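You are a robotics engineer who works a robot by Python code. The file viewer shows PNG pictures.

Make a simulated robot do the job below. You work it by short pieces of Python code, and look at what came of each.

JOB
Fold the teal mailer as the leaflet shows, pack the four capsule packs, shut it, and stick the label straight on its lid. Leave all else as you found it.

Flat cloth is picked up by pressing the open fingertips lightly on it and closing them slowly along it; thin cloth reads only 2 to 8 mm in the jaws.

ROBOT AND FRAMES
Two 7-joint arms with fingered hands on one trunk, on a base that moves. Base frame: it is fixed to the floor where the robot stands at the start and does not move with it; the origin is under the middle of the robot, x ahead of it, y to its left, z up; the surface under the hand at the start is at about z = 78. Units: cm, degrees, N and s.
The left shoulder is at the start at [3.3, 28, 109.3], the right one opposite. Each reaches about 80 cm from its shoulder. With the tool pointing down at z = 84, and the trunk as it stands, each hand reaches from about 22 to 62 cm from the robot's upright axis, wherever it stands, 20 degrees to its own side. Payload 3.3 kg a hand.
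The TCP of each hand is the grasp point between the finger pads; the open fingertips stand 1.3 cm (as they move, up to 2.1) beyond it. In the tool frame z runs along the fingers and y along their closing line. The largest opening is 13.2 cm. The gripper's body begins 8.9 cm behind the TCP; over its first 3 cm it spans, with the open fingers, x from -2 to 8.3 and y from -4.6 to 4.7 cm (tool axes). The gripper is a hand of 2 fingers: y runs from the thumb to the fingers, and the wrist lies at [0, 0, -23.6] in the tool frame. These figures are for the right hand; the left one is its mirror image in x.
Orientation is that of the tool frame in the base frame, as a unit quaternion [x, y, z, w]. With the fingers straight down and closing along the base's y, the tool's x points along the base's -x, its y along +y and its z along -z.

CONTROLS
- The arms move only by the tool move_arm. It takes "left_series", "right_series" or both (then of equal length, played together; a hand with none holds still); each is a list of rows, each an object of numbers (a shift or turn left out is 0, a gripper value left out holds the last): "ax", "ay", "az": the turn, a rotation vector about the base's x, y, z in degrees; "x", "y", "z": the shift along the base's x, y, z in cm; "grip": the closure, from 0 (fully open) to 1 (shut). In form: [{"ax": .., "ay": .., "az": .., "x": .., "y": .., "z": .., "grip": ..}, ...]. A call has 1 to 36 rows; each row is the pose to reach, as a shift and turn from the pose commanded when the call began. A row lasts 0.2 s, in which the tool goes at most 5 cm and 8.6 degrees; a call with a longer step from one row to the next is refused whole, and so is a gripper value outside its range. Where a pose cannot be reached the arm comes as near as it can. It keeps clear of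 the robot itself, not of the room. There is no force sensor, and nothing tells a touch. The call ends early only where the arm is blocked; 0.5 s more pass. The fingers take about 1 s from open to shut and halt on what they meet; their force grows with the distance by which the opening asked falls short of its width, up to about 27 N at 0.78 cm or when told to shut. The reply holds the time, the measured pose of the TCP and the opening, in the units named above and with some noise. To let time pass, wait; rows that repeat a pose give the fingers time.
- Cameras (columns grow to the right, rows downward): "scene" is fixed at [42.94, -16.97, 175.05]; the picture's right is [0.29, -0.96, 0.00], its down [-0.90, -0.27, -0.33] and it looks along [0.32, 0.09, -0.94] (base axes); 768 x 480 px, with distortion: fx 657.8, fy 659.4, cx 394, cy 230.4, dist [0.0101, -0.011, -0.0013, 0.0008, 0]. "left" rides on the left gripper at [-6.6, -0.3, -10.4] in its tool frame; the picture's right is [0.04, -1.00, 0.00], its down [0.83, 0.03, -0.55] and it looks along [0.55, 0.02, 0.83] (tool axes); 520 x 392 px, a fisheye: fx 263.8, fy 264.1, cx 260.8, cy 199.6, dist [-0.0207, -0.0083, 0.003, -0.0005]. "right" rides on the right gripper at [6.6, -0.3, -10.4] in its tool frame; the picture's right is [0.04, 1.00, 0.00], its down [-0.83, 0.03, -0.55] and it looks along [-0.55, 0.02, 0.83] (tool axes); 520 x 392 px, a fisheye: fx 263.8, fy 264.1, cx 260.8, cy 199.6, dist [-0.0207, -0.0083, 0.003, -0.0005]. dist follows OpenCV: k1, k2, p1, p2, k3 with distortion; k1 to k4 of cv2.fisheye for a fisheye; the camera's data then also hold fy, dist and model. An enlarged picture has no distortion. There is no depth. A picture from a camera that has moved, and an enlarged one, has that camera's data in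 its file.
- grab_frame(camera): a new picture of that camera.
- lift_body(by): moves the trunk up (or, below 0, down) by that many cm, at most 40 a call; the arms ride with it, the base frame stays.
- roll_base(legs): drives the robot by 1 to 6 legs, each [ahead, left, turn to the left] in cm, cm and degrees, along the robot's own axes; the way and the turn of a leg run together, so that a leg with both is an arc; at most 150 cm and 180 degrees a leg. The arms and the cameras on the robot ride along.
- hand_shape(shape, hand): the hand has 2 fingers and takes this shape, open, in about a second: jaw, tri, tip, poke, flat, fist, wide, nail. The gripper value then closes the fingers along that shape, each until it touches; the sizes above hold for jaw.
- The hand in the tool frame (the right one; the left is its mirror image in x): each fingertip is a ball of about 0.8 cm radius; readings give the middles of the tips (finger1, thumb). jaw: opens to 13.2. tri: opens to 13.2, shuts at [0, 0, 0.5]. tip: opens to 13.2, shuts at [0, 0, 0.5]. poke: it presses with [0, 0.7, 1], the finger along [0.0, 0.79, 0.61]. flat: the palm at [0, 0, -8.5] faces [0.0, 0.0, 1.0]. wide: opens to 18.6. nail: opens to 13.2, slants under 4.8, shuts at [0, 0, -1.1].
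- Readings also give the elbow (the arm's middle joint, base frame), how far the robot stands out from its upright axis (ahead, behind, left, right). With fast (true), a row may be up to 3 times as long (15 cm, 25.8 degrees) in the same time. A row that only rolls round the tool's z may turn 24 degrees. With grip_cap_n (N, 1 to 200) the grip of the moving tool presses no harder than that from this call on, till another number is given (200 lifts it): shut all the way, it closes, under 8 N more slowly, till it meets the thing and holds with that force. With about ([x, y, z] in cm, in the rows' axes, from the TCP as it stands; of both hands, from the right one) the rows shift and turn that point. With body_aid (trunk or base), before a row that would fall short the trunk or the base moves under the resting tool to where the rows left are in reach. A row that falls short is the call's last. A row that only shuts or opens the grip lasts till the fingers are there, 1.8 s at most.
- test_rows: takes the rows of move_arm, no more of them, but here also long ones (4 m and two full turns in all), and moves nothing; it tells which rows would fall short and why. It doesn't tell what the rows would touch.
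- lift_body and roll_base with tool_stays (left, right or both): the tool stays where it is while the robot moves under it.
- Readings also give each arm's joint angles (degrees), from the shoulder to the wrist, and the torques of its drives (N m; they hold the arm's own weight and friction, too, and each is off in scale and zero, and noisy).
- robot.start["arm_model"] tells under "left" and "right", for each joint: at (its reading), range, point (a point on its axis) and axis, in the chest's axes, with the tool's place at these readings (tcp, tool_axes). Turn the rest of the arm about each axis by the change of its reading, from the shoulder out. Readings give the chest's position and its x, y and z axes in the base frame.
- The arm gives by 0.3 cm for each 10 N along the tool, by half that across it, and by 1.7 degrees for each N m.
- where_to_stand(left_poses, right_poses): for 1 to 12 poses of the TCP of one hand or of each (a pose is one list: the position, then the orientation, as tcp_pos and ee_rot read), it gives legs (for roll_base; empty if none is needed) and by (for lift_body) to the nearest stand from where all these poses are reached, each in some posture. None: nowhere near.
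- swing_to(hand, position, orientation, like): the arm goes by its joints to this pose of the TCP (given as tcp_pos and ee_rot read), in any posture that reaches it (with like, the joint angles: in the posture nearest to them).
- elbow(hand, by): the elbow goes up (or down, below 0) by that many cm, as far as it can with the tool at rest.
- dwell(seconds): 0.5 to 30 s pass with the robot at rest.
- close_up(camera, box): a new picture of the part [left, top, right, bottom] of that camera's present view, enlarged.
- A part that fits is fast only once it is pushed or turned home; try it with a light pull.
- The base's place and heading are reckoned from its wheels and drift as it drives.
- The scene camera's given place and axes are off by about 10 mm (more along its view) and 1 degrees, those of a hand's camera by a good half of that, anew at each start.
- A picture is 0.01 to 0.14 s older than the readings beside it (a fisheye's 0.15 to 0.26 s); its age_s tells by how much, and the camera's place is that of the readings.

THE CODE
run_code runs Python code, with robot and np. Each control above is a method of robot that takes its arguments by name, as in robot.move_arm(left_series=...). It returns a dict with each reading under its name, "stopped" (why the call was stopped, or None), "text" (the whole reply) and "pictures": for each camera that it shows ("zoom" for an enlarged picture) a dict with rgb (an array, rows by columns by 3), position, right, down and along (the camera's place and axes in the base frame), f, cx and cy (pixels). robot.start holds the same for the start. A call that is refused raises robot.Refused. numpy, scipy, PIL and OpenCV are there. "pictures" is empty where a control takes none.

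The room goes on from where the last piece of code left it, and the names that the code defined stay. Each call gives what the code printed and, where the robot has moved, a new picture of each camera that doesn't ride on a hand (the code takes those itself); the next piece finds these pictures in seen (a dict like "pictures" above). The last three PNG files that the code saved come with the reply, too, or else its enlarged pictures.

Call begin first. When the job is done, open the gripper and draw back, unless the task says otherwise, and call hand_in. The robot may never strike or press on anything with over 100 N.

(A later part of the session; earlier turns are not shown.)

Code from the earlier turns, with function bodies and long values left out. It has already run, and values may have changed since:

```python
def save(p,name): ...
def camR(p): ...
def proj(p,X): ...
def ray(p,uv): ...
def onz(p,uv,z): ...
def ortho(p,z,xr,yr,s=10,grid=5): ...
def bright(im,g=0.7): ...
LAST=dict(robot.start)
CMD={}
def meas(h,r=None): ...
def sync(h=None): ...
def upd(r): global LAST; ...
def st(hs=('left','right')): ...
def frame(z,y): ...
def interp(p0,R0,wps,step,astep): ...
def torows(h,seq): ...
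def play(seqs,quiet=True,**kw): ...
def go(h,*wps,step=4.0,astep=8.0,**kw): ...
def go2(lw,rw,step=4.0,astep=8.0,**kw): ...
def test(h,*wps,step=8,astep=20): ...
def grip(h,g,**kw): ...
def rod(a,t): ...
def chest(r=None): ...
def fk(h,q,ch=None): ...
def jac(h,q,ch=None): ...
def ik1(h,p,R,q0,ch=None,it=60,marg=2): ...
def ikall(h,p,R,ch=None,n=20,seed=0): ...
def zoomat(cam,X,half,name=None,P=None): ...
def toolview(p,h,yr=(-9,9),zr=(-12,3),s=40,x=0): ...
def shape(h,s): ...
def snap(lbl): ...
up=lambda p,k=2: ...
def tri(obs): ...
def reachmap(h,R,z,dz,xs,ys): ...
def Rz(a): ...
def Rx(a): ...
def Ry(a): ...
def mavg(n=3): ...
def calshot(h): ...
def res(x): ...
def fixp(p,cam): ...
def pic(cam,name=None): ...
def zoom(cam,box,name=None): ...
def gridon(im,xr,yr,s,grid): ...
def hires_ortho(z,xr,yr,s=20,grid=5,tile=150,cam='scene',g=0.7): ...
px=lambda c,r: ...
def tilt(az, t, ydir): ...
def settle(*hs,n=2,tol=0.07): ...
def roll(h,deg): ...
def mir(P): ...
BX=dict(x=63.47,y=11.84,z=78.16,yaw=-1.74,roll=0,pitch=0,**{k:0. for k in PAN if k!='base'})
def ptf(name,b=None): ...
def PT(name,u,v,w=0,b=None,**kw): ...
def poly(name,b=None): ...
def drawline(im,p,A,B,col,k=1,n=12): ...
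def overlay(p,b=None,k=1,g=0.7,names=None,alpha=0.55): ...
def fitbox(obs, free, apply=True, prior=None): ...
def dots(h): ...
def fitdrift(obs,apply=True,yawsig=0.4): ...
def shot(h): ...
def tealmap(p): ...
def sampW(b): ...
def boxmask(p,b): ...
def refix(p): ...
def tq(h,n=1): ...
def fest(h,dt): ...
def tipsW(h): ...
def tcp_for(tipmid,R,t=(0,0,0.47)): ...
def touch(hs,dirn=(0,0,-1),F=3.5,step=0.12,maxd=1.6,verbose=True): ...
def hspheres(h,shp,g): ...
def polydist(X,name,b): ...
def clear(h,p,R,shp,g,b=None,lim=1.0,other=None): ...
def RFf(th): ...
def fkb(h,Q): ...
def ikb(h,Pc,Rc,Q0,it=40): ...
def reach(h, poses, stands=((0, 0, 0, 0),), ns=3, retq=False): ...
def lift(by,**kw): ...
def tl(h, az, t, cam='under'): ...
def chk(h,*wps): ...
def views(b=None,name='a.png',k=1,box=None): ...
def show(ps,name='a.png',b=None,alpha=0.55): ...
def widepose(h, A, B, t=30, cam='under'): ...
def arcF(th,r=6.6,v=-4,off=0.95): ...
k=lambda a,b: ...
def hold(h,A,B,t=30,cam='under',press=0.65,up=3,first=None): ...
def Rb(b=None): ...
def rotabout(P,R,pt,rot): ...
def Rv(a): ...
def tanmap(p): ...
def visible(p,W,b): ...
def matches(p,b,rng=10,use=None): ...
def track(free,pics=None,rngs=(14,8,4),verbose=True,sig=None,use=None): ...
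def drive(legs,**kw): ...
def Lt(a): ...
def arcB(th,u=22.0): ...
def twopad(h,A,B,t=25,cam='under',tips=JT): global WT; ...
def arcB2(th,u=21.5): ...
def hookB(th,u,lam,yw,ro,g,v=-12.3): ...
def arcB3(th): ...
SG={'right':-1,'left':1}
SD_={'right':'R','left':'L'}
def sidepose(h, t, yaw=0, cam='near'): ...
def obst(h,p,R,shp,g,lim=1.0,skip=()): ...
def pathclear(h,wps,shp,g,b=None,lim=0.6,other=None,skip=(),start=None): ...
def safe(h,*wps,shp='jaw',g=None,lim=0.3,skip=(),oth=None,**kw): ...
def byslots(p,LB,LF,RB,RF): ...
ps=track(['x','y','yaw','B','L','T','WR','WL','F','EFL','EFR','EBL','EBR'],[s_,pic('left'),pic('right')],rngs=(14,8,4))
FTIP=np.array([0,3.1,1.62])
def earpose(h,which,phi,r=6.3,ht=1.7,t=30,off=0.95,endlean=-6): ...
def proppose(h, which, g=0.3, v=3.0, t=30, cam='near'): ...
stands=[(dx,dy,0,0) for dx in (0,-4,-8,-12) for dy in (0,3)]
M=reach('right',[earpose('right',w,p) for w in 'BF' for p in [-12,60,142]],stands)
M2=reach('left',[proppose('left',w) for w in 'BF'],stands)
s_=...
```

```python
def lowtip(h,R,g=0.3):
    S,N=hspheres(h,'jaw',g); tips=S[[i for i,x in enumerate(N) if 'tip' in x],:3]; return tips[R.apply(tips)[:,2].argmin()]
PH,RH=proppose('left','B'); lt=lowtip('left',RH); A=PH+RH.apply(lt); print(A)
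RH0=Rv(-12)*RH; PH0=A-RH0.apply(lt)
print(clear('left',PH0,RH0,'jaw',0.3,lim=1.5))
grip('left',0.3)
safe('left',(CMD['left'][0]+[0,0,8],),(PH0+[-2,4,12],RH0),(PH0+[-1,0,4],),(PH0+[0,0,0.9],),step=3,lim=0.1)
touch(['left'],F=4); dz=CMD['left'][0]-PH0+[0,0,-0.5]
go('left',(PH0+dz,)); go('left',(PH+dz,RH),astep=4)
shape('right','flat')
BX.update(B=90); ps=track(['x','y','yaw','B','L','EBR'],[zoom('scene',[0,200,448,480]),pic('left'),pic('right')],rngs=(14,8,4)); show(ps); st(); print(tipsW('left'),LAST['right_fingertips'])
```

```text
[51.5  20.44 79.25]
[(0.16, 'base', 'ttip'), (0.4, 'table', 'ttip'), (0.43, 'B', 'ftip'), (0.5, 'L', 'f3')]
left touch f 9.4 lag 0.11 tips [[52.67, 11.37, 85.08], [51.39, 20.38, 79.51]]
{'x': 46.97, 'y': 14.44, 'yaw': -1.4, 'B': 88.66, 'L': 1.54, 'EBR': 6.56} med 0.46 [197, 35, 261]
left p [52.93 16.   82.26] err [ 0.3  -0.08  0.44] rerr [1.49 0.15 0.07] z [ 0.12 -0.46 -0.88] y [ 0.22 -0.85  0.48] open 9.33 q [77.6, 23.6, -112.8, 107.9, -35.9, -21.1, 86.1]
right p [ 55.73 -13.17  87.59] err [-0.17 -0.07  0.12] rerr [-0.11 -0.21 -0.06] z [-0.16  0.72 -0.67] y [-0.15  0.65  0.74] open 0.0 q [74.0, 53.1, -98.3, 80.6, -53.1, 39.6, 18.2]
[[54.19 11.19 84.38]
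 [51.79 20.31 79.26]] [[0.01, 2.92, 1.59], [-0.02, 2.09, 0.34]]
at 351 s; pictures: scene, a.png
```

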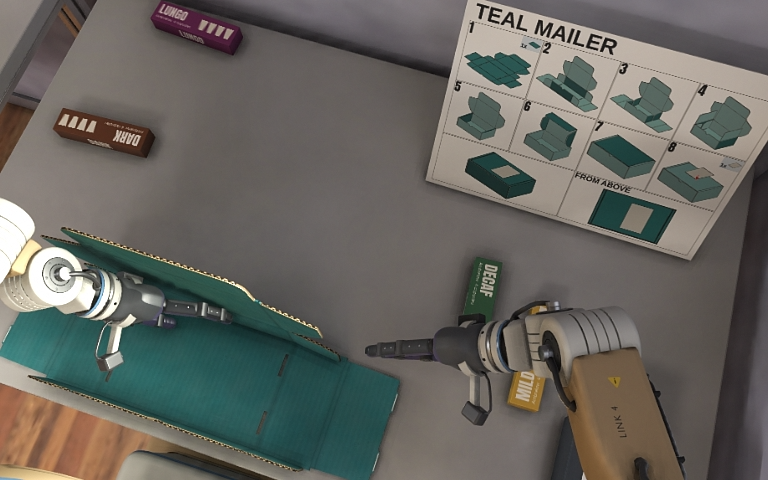

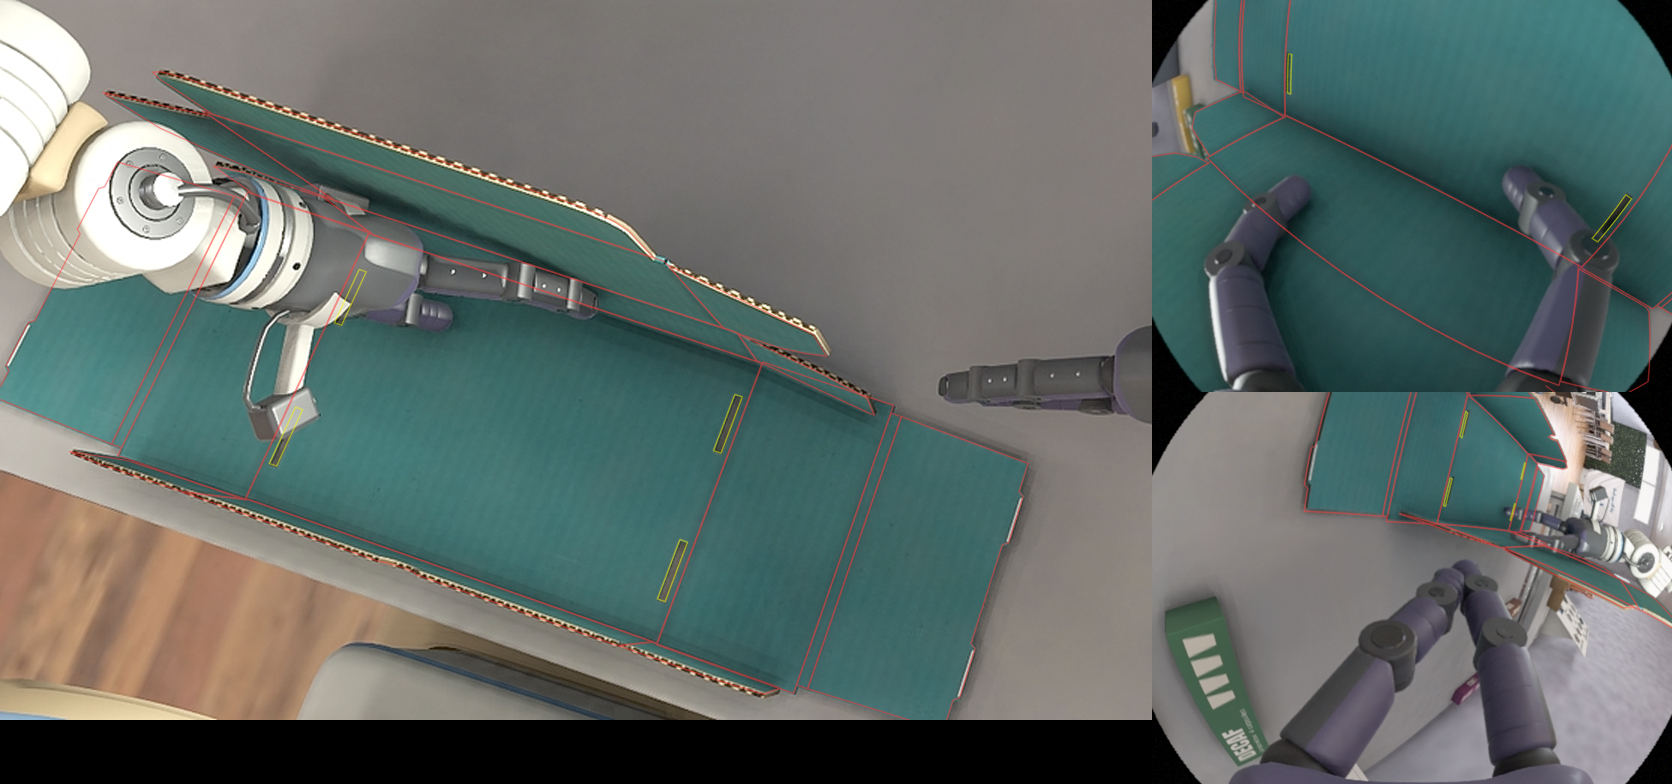

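```python
def look(free,box=[0,200,448,480],name='a.png',rngs=(14,8,4),**init):
    BX.update(init); ps=track(free,[zoom('scene',box),pic('left'),pic('right')],rngs=rngs); show(ps,name); return ps
P,R=earpose('right','B',-12)
safe('right',(P+[1,-3,4],R),(P+[0,0,0.3],),step=3); settle('right',n=1)
go('right',*[earpose('right','B',a) for a in range(-4,46,7)],step=2)
look(['x','y','yaw','B','L','EBR'],EBR=42); st()
```

```text
{'x': 46.97, 'y': 14.45, 'yaw': -1.39, 'B': 88.87, 'L': 1.34, 'EBR': 49.32} med 0.49 [206, 19, 106]
left p [53.03 16.04 82.27] err [ 0.4  -0.04  0.45] rerr [1.38 0.14 0.06] z [ 0.12 -0.46 -0.88] y [ 0.22 -0.85  0.48] open 9.36 q [77.6, 23.5, -112.8, 107.9, -35.8, -21.1, 86.1]
right p [50.63 -6.46 79.67] err [ 0.04 -0.14 -0.02] rerr [-0.13 -0.15 -0.14] z [-0.12  0.5  -0.86] y [0.1  0.86 0.49] open 0.0 q [63.2, 46.2, -94.3, 98.9, -50.5, 3.5, 50.0]
at 357 s; pictures: scene, a.png
```

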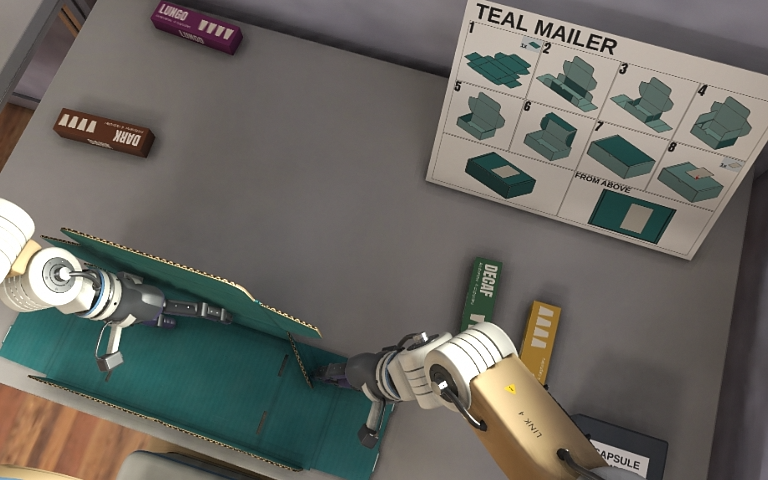

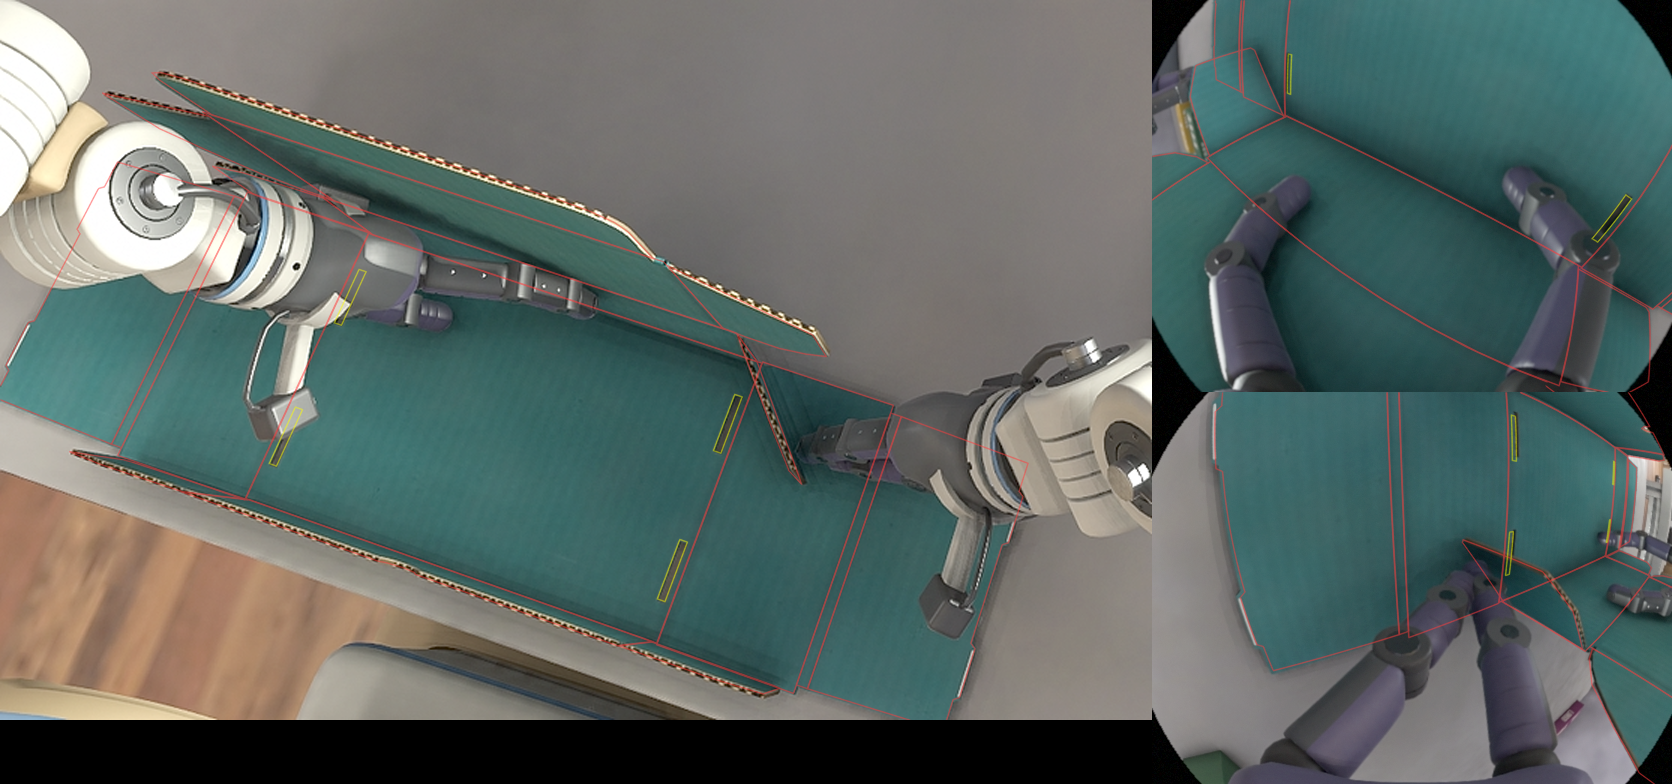

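```python
go('right',*[earpose('right','B',a) for a in list(range(53,132,8))+[133]],step=2)
look(['x','y','yaw','B','L','EBR'],EBR=135)
go('right',*[earpose('right','B',a) for a in range(123,65,-10)],step=3)
look(['B','L','EBR'],EBR=88,name='b.png');
```

```text
{'x': 46.98, 'y': 14.47, 'yaw': -1.37, 'B': 88.31, 'L': 1.95, 'EBR': 133.54} med 0.44 [205, 31, 81]
{'B': 88.32, 'L': 1.89, 'EBR': 89.88} med 0.5 [209, 16, 74]
at 361 s; pictures: scene, a.png, b.png
```

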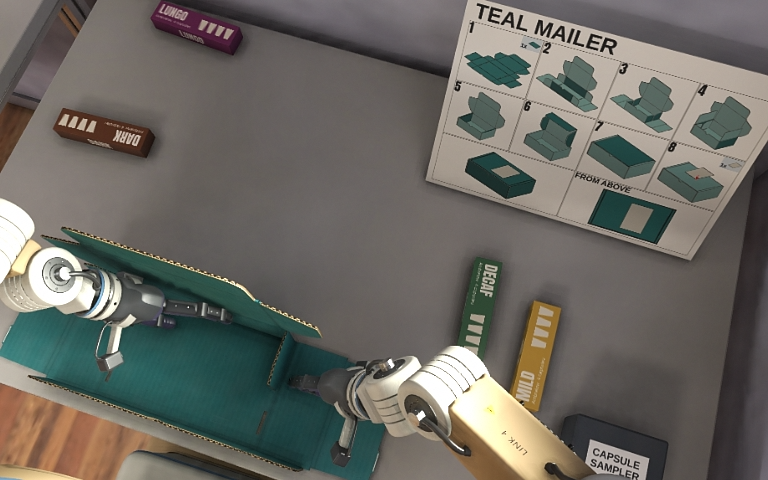

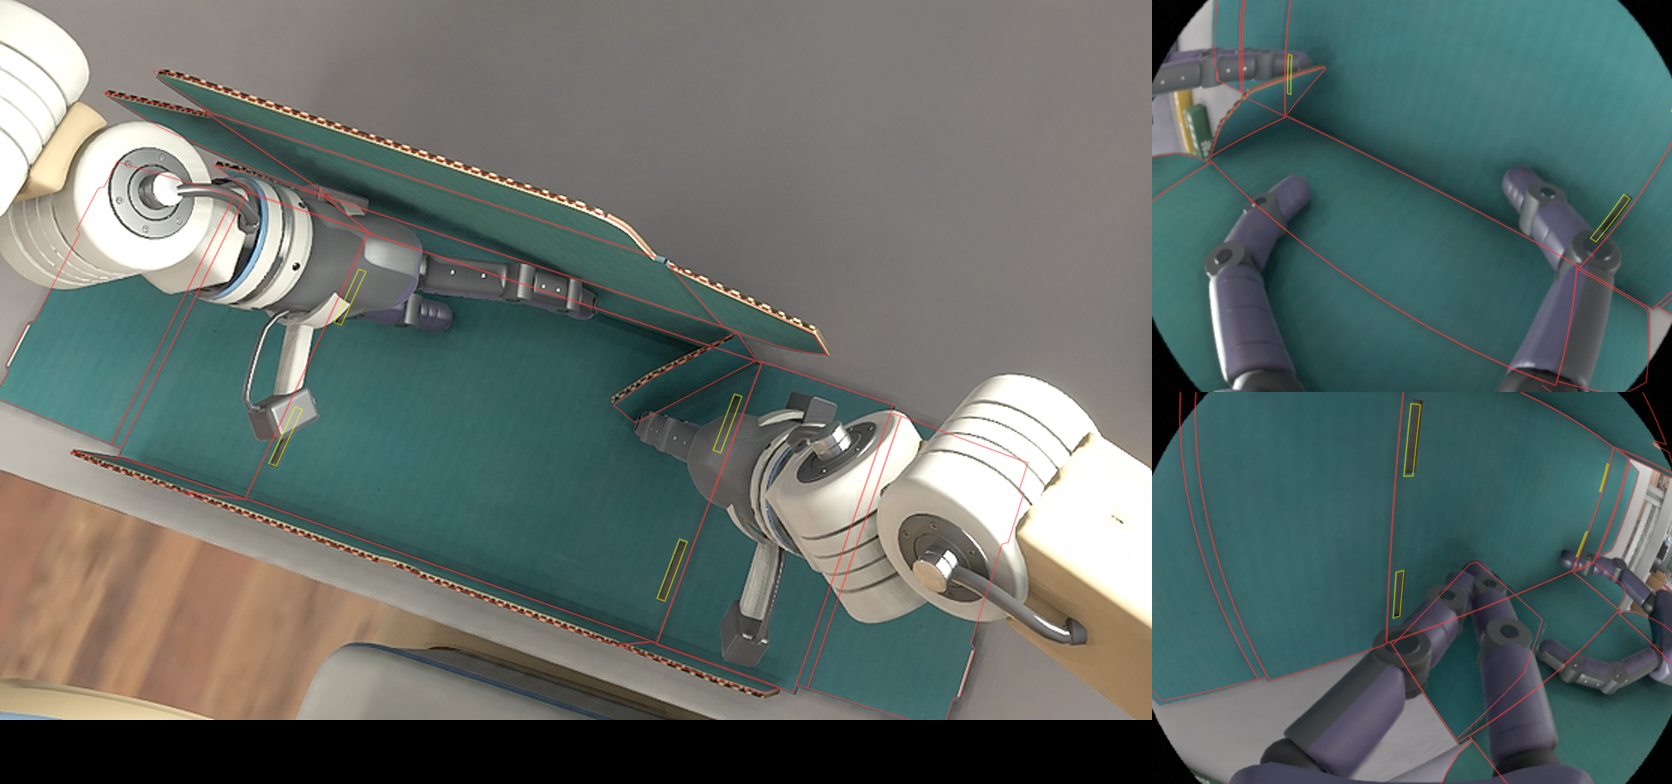

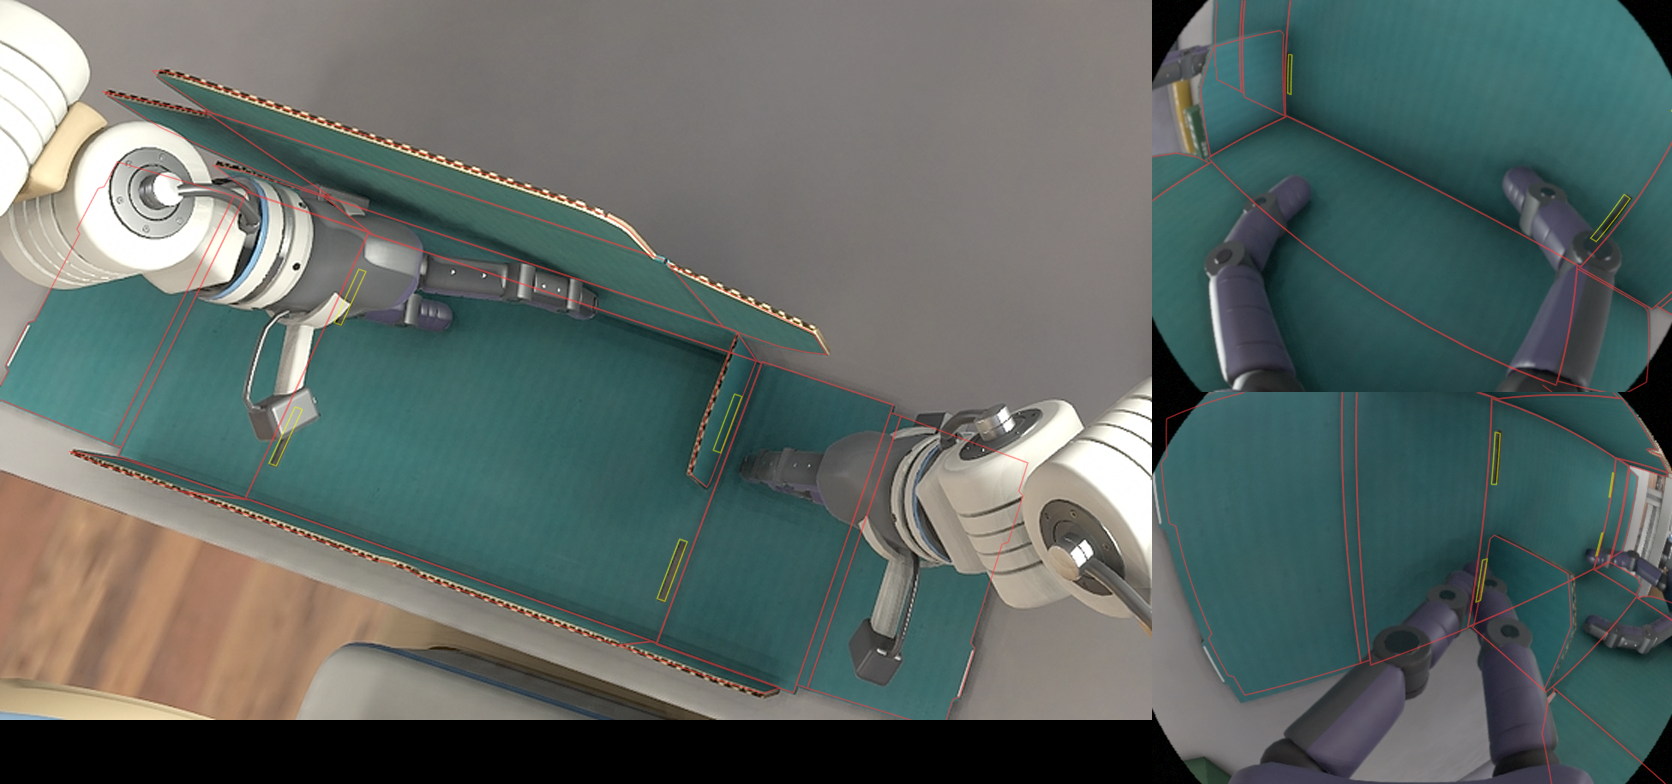

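```python
def prop(h,which,lean=8,v=3.0,pre=None):
    su=-1 if which=='F' else 1
    PH,RH=proppose(h,which,v=v); lt=lowtip(h,RH); A=PH+RH.apply(lt); RH0=Rv(-su*lean)*RH; PH0=A-RH0.apply(lt)
    safe(h,*(pre or []),(PH0+[-su*0.8,0,2.5],RH0),(PH0+[0,0,0.8],),step=3,lim=0.05)
    touch([h],F=4); dz=CMD[h][0]-PH0+[0,0,-0.5]; go(h,(PH0+dz,),(PH+dz,RH),astep=4)
P,R=CMD['left']; lt=lowtip('left',R); A=P+R.apply(lt); R2=Rv(-10)*R
go('left',(A-R2.apply(lt),R2),(A-R2.apply(lt)+[-1,0,2.5],),step=2)
prop('left','F',lean=6)
P,R=earpose('right','F',-14)
safe('right',(CMD['right'][0]+[0,-9,3],),(P+[0,-5,4],R),(P+[0,0,0.3],),step=3); settle('right',n=1)
look(['x','y','yaw','B','L','EBR','F','EFR'],rngs=(8,4)); st()
```

```text
left touch f 8.5 lag 0.15 tips [[40.75, 11.68, 84.57], [40.87, 20.92, 79.38]]
{'x': 46.95, 'y': 14.48, 'yaw': -1.35, 'B': 88.52, 'L': 1.63, 'EBR': 90.17, 'F': 87.8, 'EFR': -1.19} med 0.2 [208, 143, 218]
left p [40.38 16.42 82.23] err [ 0.04 -0.17  0.51] rerr [ 1.36 -0.18  0.37] z [-0.03 -0.48 -0.88] y [-0.06 -0.88  0.48] open 9.38 q [75.2, 24.4, -118.5, 124.4, -34.9, -28.7, 76.6]
right p [36.07 -6.68 79.9 ] err [-0.04  0.03 -0.1 ] rerr [-0.18 -0.19  0.16] z [ 0.22  0.49 -0.84] y [-0.1   0.87  0.48] open 0.0 q [34.5, 66.4, -106.7, 136.1, 0.3, -39.2, 8.7]
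at 375 s; pictures: scene, a.png
```

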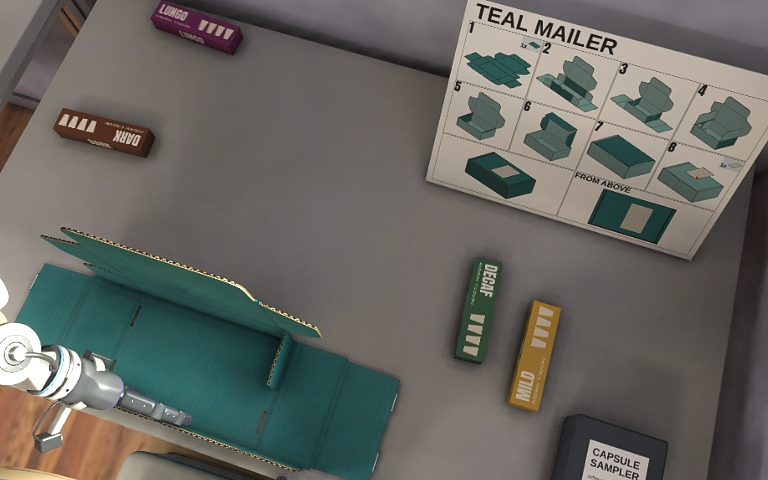

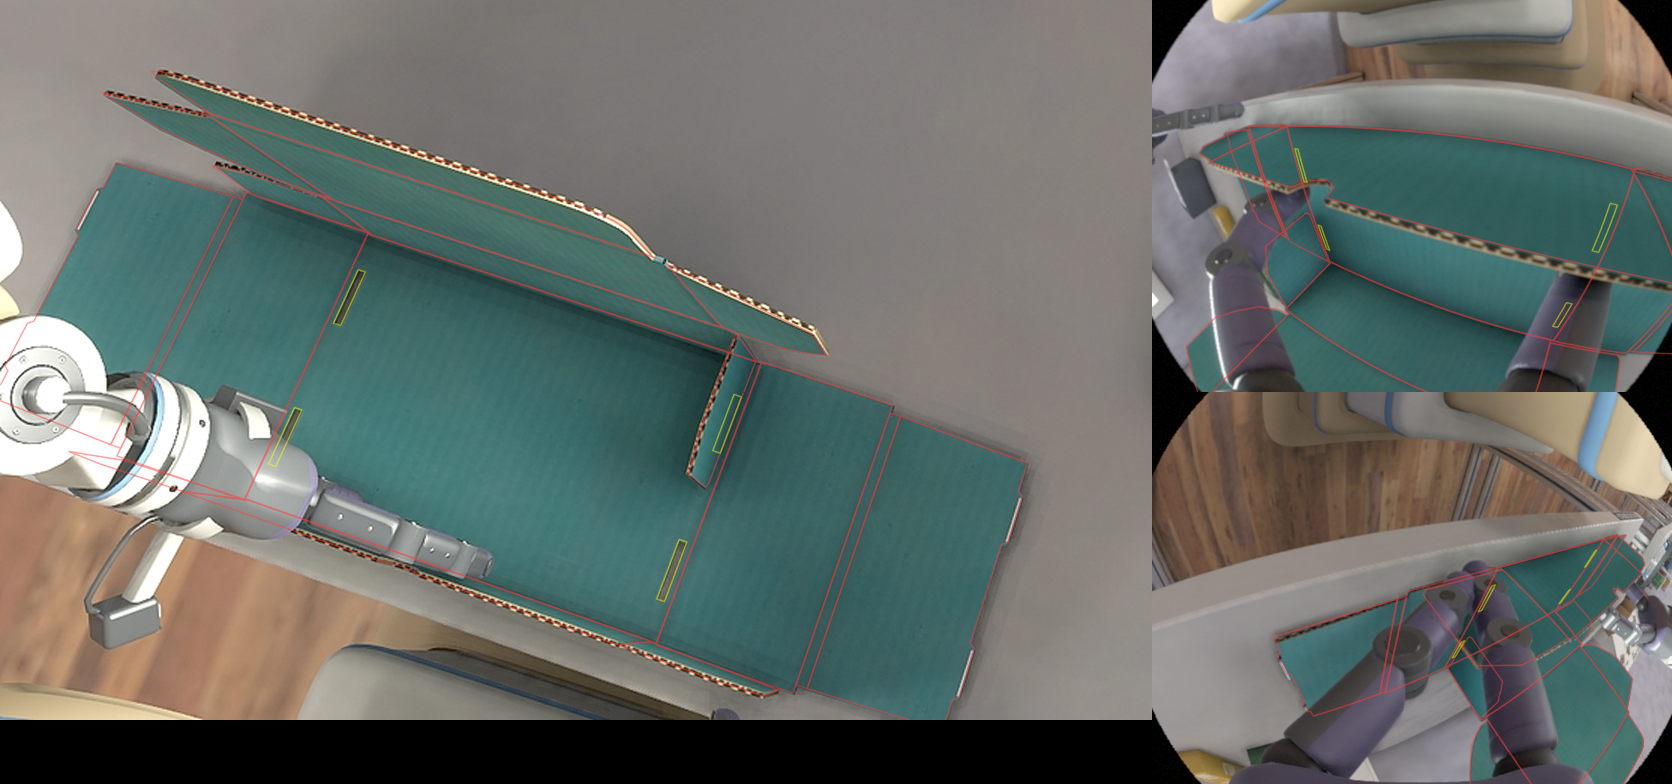

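```python
def foldear(h,w,top=133,start=-5):
    n='E'+w+SD_[h]; b0=dict(BX)
    go(h,*[earpose(h,w,a) for a in list(np.arange(start,45,7))+[45]],step=2)
    look(['x','y','yaw',w,n],**{n:46})
    if np.hypot(BX['x']-b0['x'],BX['y']-b0['y'])>0.4 or abs(BX[n]-46)>10: raise RuntimeError('slip')
    go(h,*[earpose(h,w,a) for a in list(range(53,top,8))+[top]],step=2)
    look(['x','y','yaw',w,n],**{n:top})
    go(h,*[earpose(h,w,a) for a in range(top-10,65,-10)],step=3)
    look([w,n],name='b.png',**{n:89})
foldear('right','F')
```

```text
{'x': 46.93, 'y': 14.44, 'yaw': -1.33, 'F': 90.41, 'EFR': 46.79} med 0.38 [209, 133, 193]
{'x': 46.92, 'y': 14.47, 'yaw': -1.31, 'F': 87.51, 'EFR': 136.15} med 0.54 [203, 117, 205]
{'F': 87.31, 'EFR': 90.53} med 0.38 [209, 119, 223]
at 381 s; pictures: scene, a.png, b.png
```

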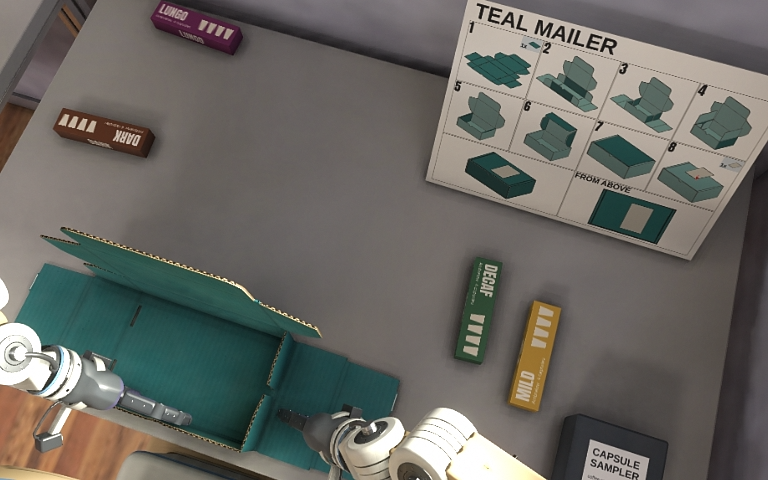

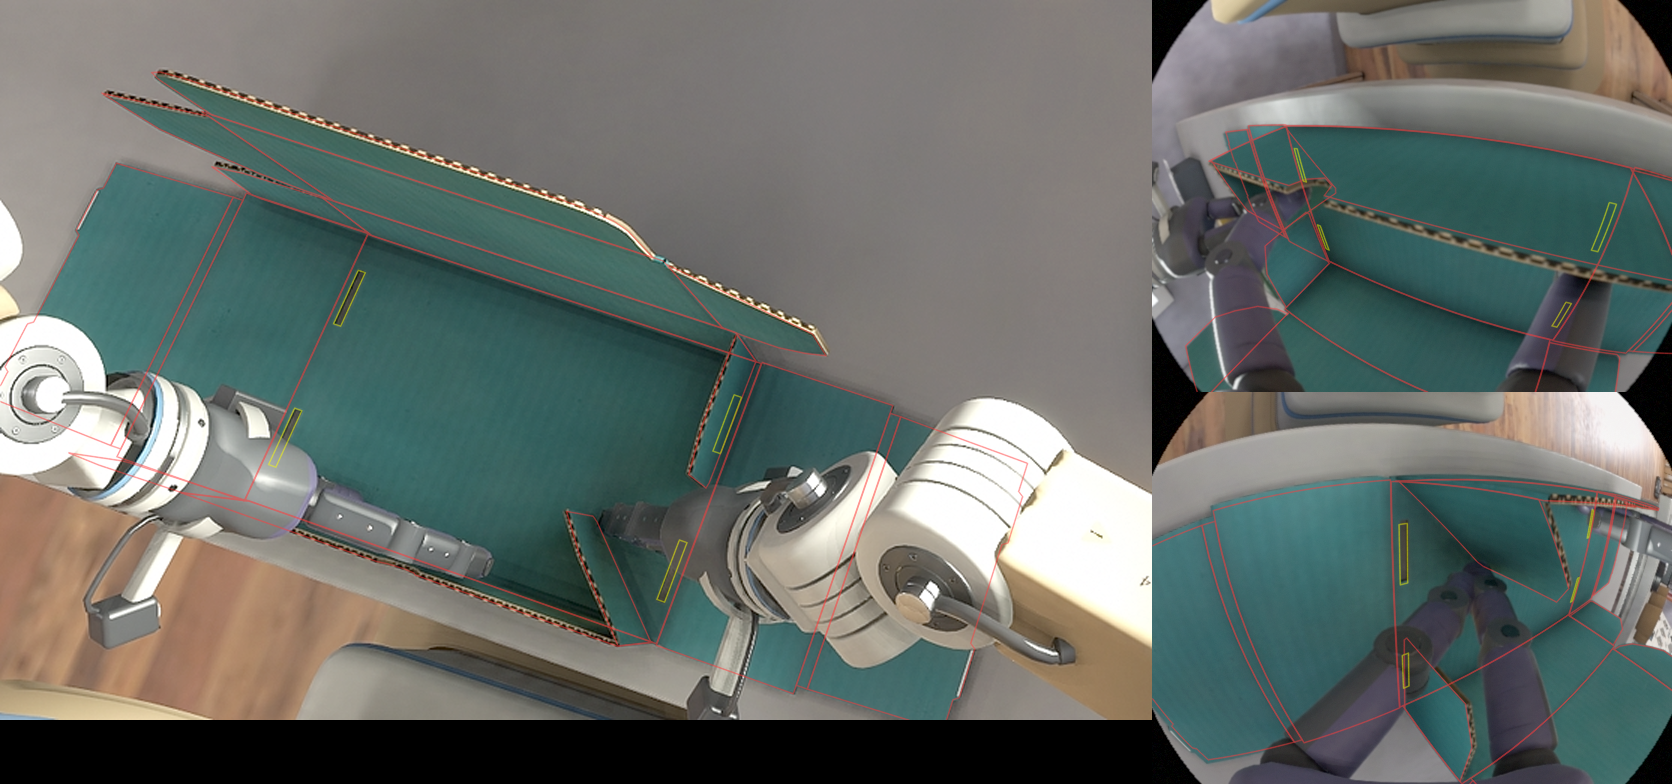

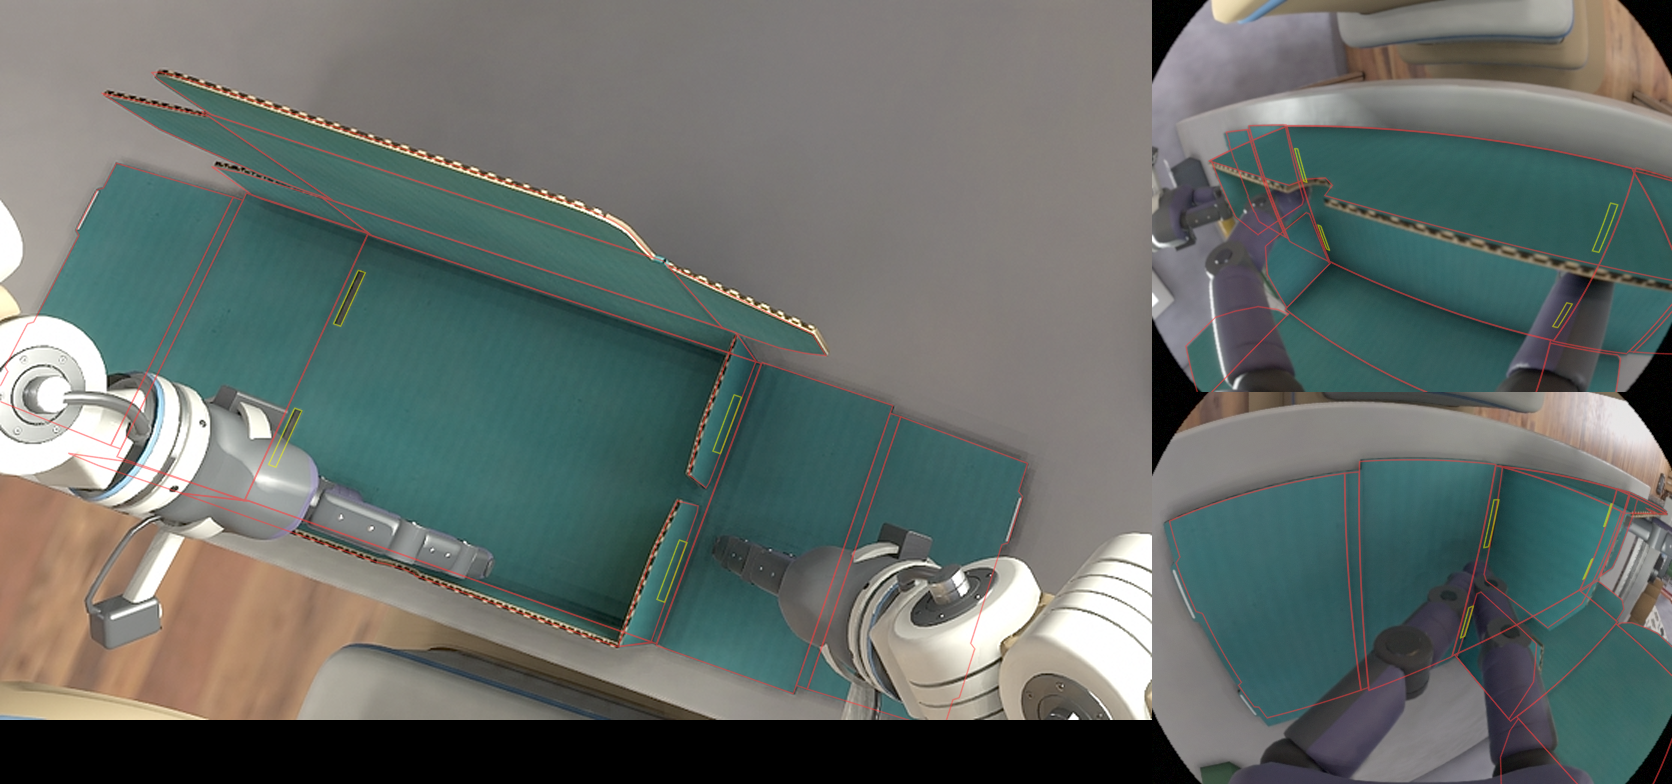

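```python
P,R=CMD['left']
go2([(P+[1,0,2],),(P+[1,0,9],),(P+[1,14,12],)],[(CMD['right'][0]+[0,-3,3],),(CMD['right'][0]+[0,-5,13],)],step=3)
shape('left','flat'); shape('right','jaw'); grip('right',0.3)
PH,RH=proppose('right','F')
prop('right','F',lean=6,pre=[(PH+[2,0,10],Rv(6)*RH)])
P,R=earpose('left','F',-14)
safe('left',(P+[0,4,9],R),(P+[0,0,0.3],),step=3); settle('left',n=1)
look(['x','y','yaw','B','L','EBR','F','EFR','EFL'],rngs=(8,4)); st()
```

```text
right touch f 7.0 lag 0.22 tips [[40.44, 17.47, 84.42], [40.12, 8.25, 79.24]]
left hand would fall short: row 1, 2 (row 1: joint 3, 4 at its end (1 is at the shoulder); short by 5.7 cm and 8.0 degrees; another posture of the arm reaches the last pose; with body_aid the robot looks for a place from which the rows are in reach)
Traceback (most recent call last):
  File "code71", line 8, in <module>
    safe('left',(P+[0,4,9],R),(P+[0,0,0.3],),step=3); settle('left',n=1)
    ~~~~^^^^^^^^^^^^^^^^^^^^^^^^^^^^^^^^^^^^^^^^^^^^
  File "code62", line 22, in safe
    chk(h,*wps); return go(h,*wps,**kw)
    ~~~^^^^^^^^
  File "code35", line 8, in chk
    if not t.startswith('every'): print(t); raise RuntimeError('not in reach')
                                            ^^^^^^^^^^^^^^^^^^^^^^^^^^^^^^^^^^
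RuntimeError: not in reach
at 397 s; pictures: scene
```

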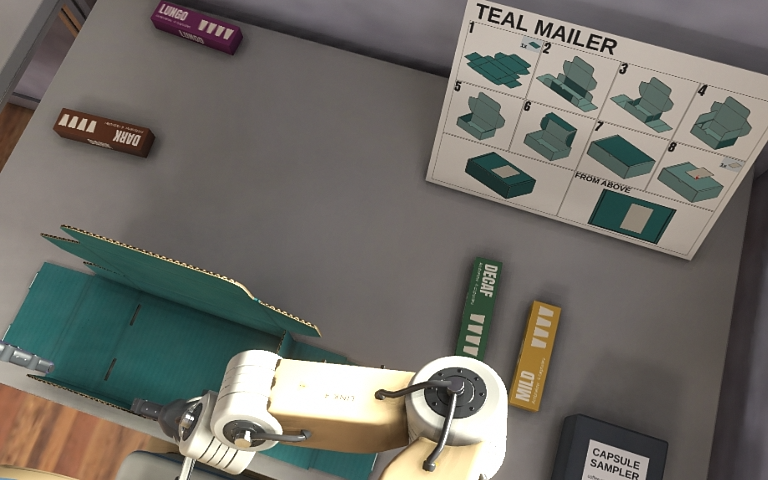

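```python
P,R=earpose('left','F',-14)
safe('left',(P+[5,7,8],),(P+[5,6,1.5],R),(P+[0,5,0.5],),(P+[0,0,0.3],),step=3); settle('left',n=1)
look(['x','y','yaw','B','L','F','EFL'],rngs=(8,4)); st()
```

```text
{'x': 47.07, 'y': 14.53, 'yaw': -1.28, 'B': 87.98, 'L': 1.8, 'F': 87.67, 'EFL': -1.37} med 0.48 [193, 201, 165]
left p [37.16 36.09 79.8 ] err [ 0.11 -0.04 -0.2 ] rerr [-0.06  0.33 -0.03] z [ 0.19 -0.51 -0.84] y [-0.14 -0.86  0.49] open 0.01 q [54.6, 76.8, -123.5, 132.2, -3.3, -22.2, 10.0]
right p [40.18 12.78 82.43] err [-0.01  0.13  0.71] rerr [-1.39 -0.33 -0.11] z [-0.01  0.48 -0.88] y [-0.03  0.88  0.48] open 9.36 q [65.1, 14.9, -104.0, 117.9, -49.7, -33.6, 83.9]
at 402 s; pictures: scene, a.png
```

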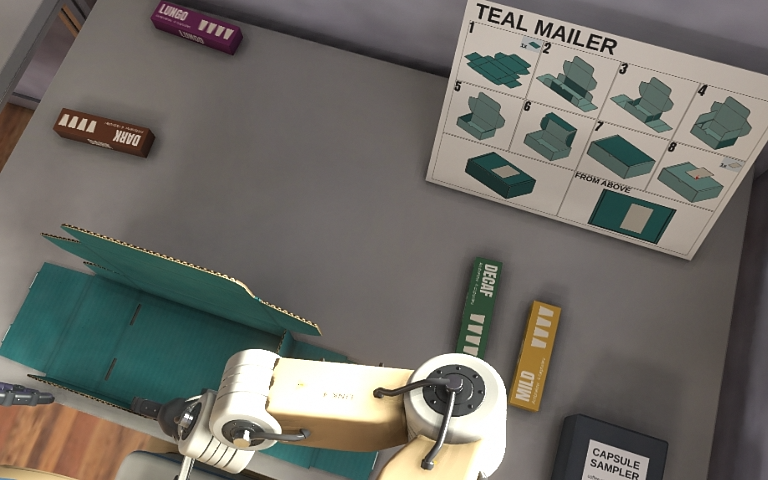

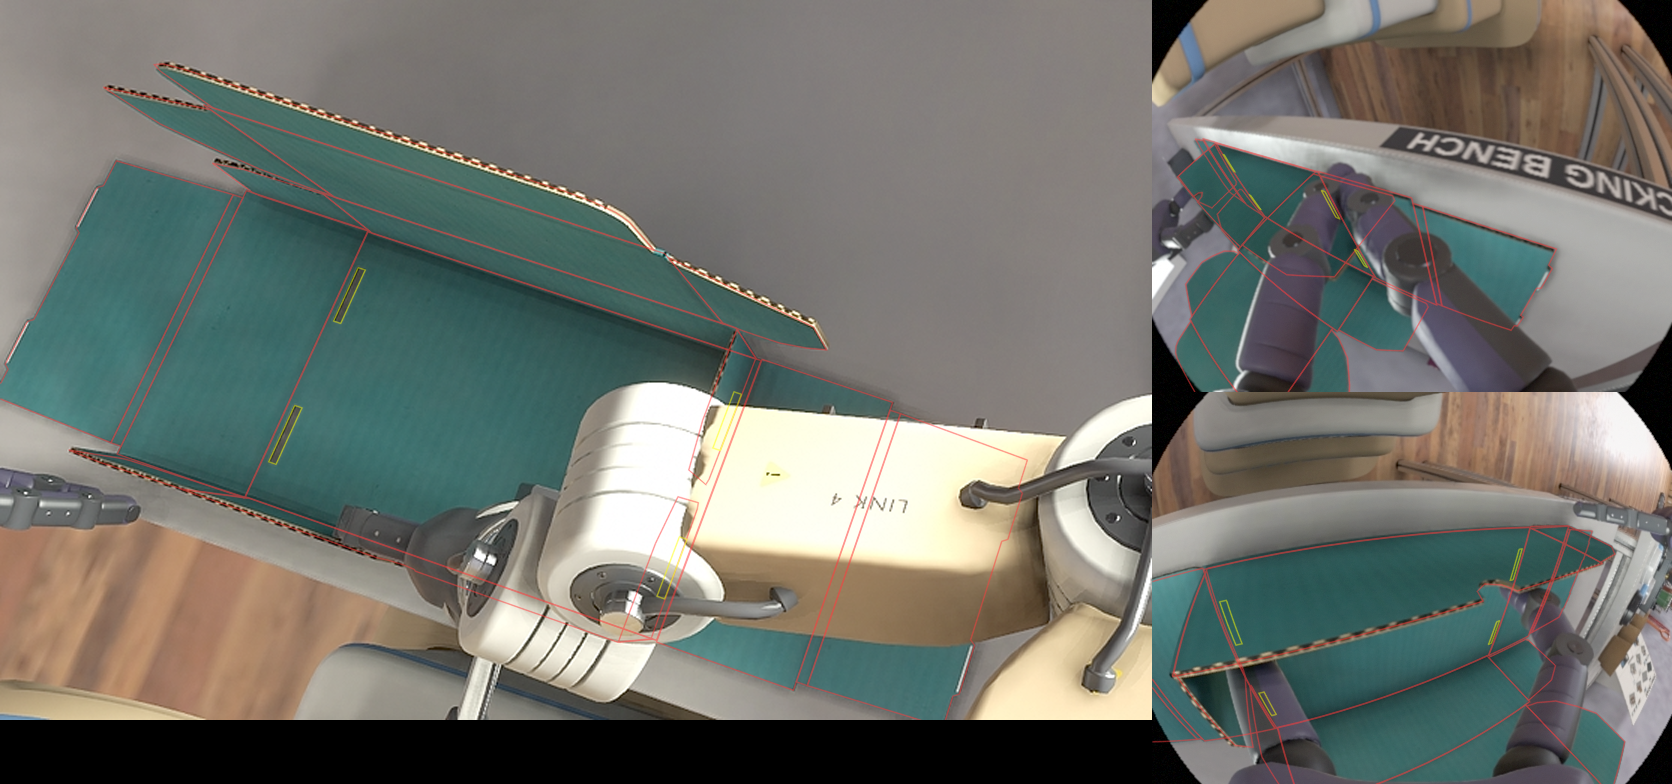

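```python
print(clear('left',*earpose('left','F',135),'flat',0,dict(BX,EFL=136),other=(*meas('right'),'jaw',0.3)),clear('right',*meas('right'),'jaw',0.3,dict(BX,EFL=138)))
foldear('left','F')
```

```text
[(0.16, 'EFL', 'ftip'), (0.75, 'base', 'ftip'), (0.99, 'table', 'ftip')] [(0.14, 'F', 'f3'), (0.33, 'base', 'ttip'), (0.57, 'table', 'ttip')]
{'x': 47.08, 'y': 14.51, 'yaw': -1.32, 'F': 88.32, 'EFL': 48.16} med 0.49 [193, 169, 155]
{'x': 47.06, 'y': 14.5, 'yaw': -1.26, 'F': 88.1, 'EFL': 134.82} med 0.52 [180, 73, 147]
{'F': 88.12, 'EFL': 88.98} med 0.5 [187, 154, 148]
at 408 s; pictures: scene, a.png, b.png
```

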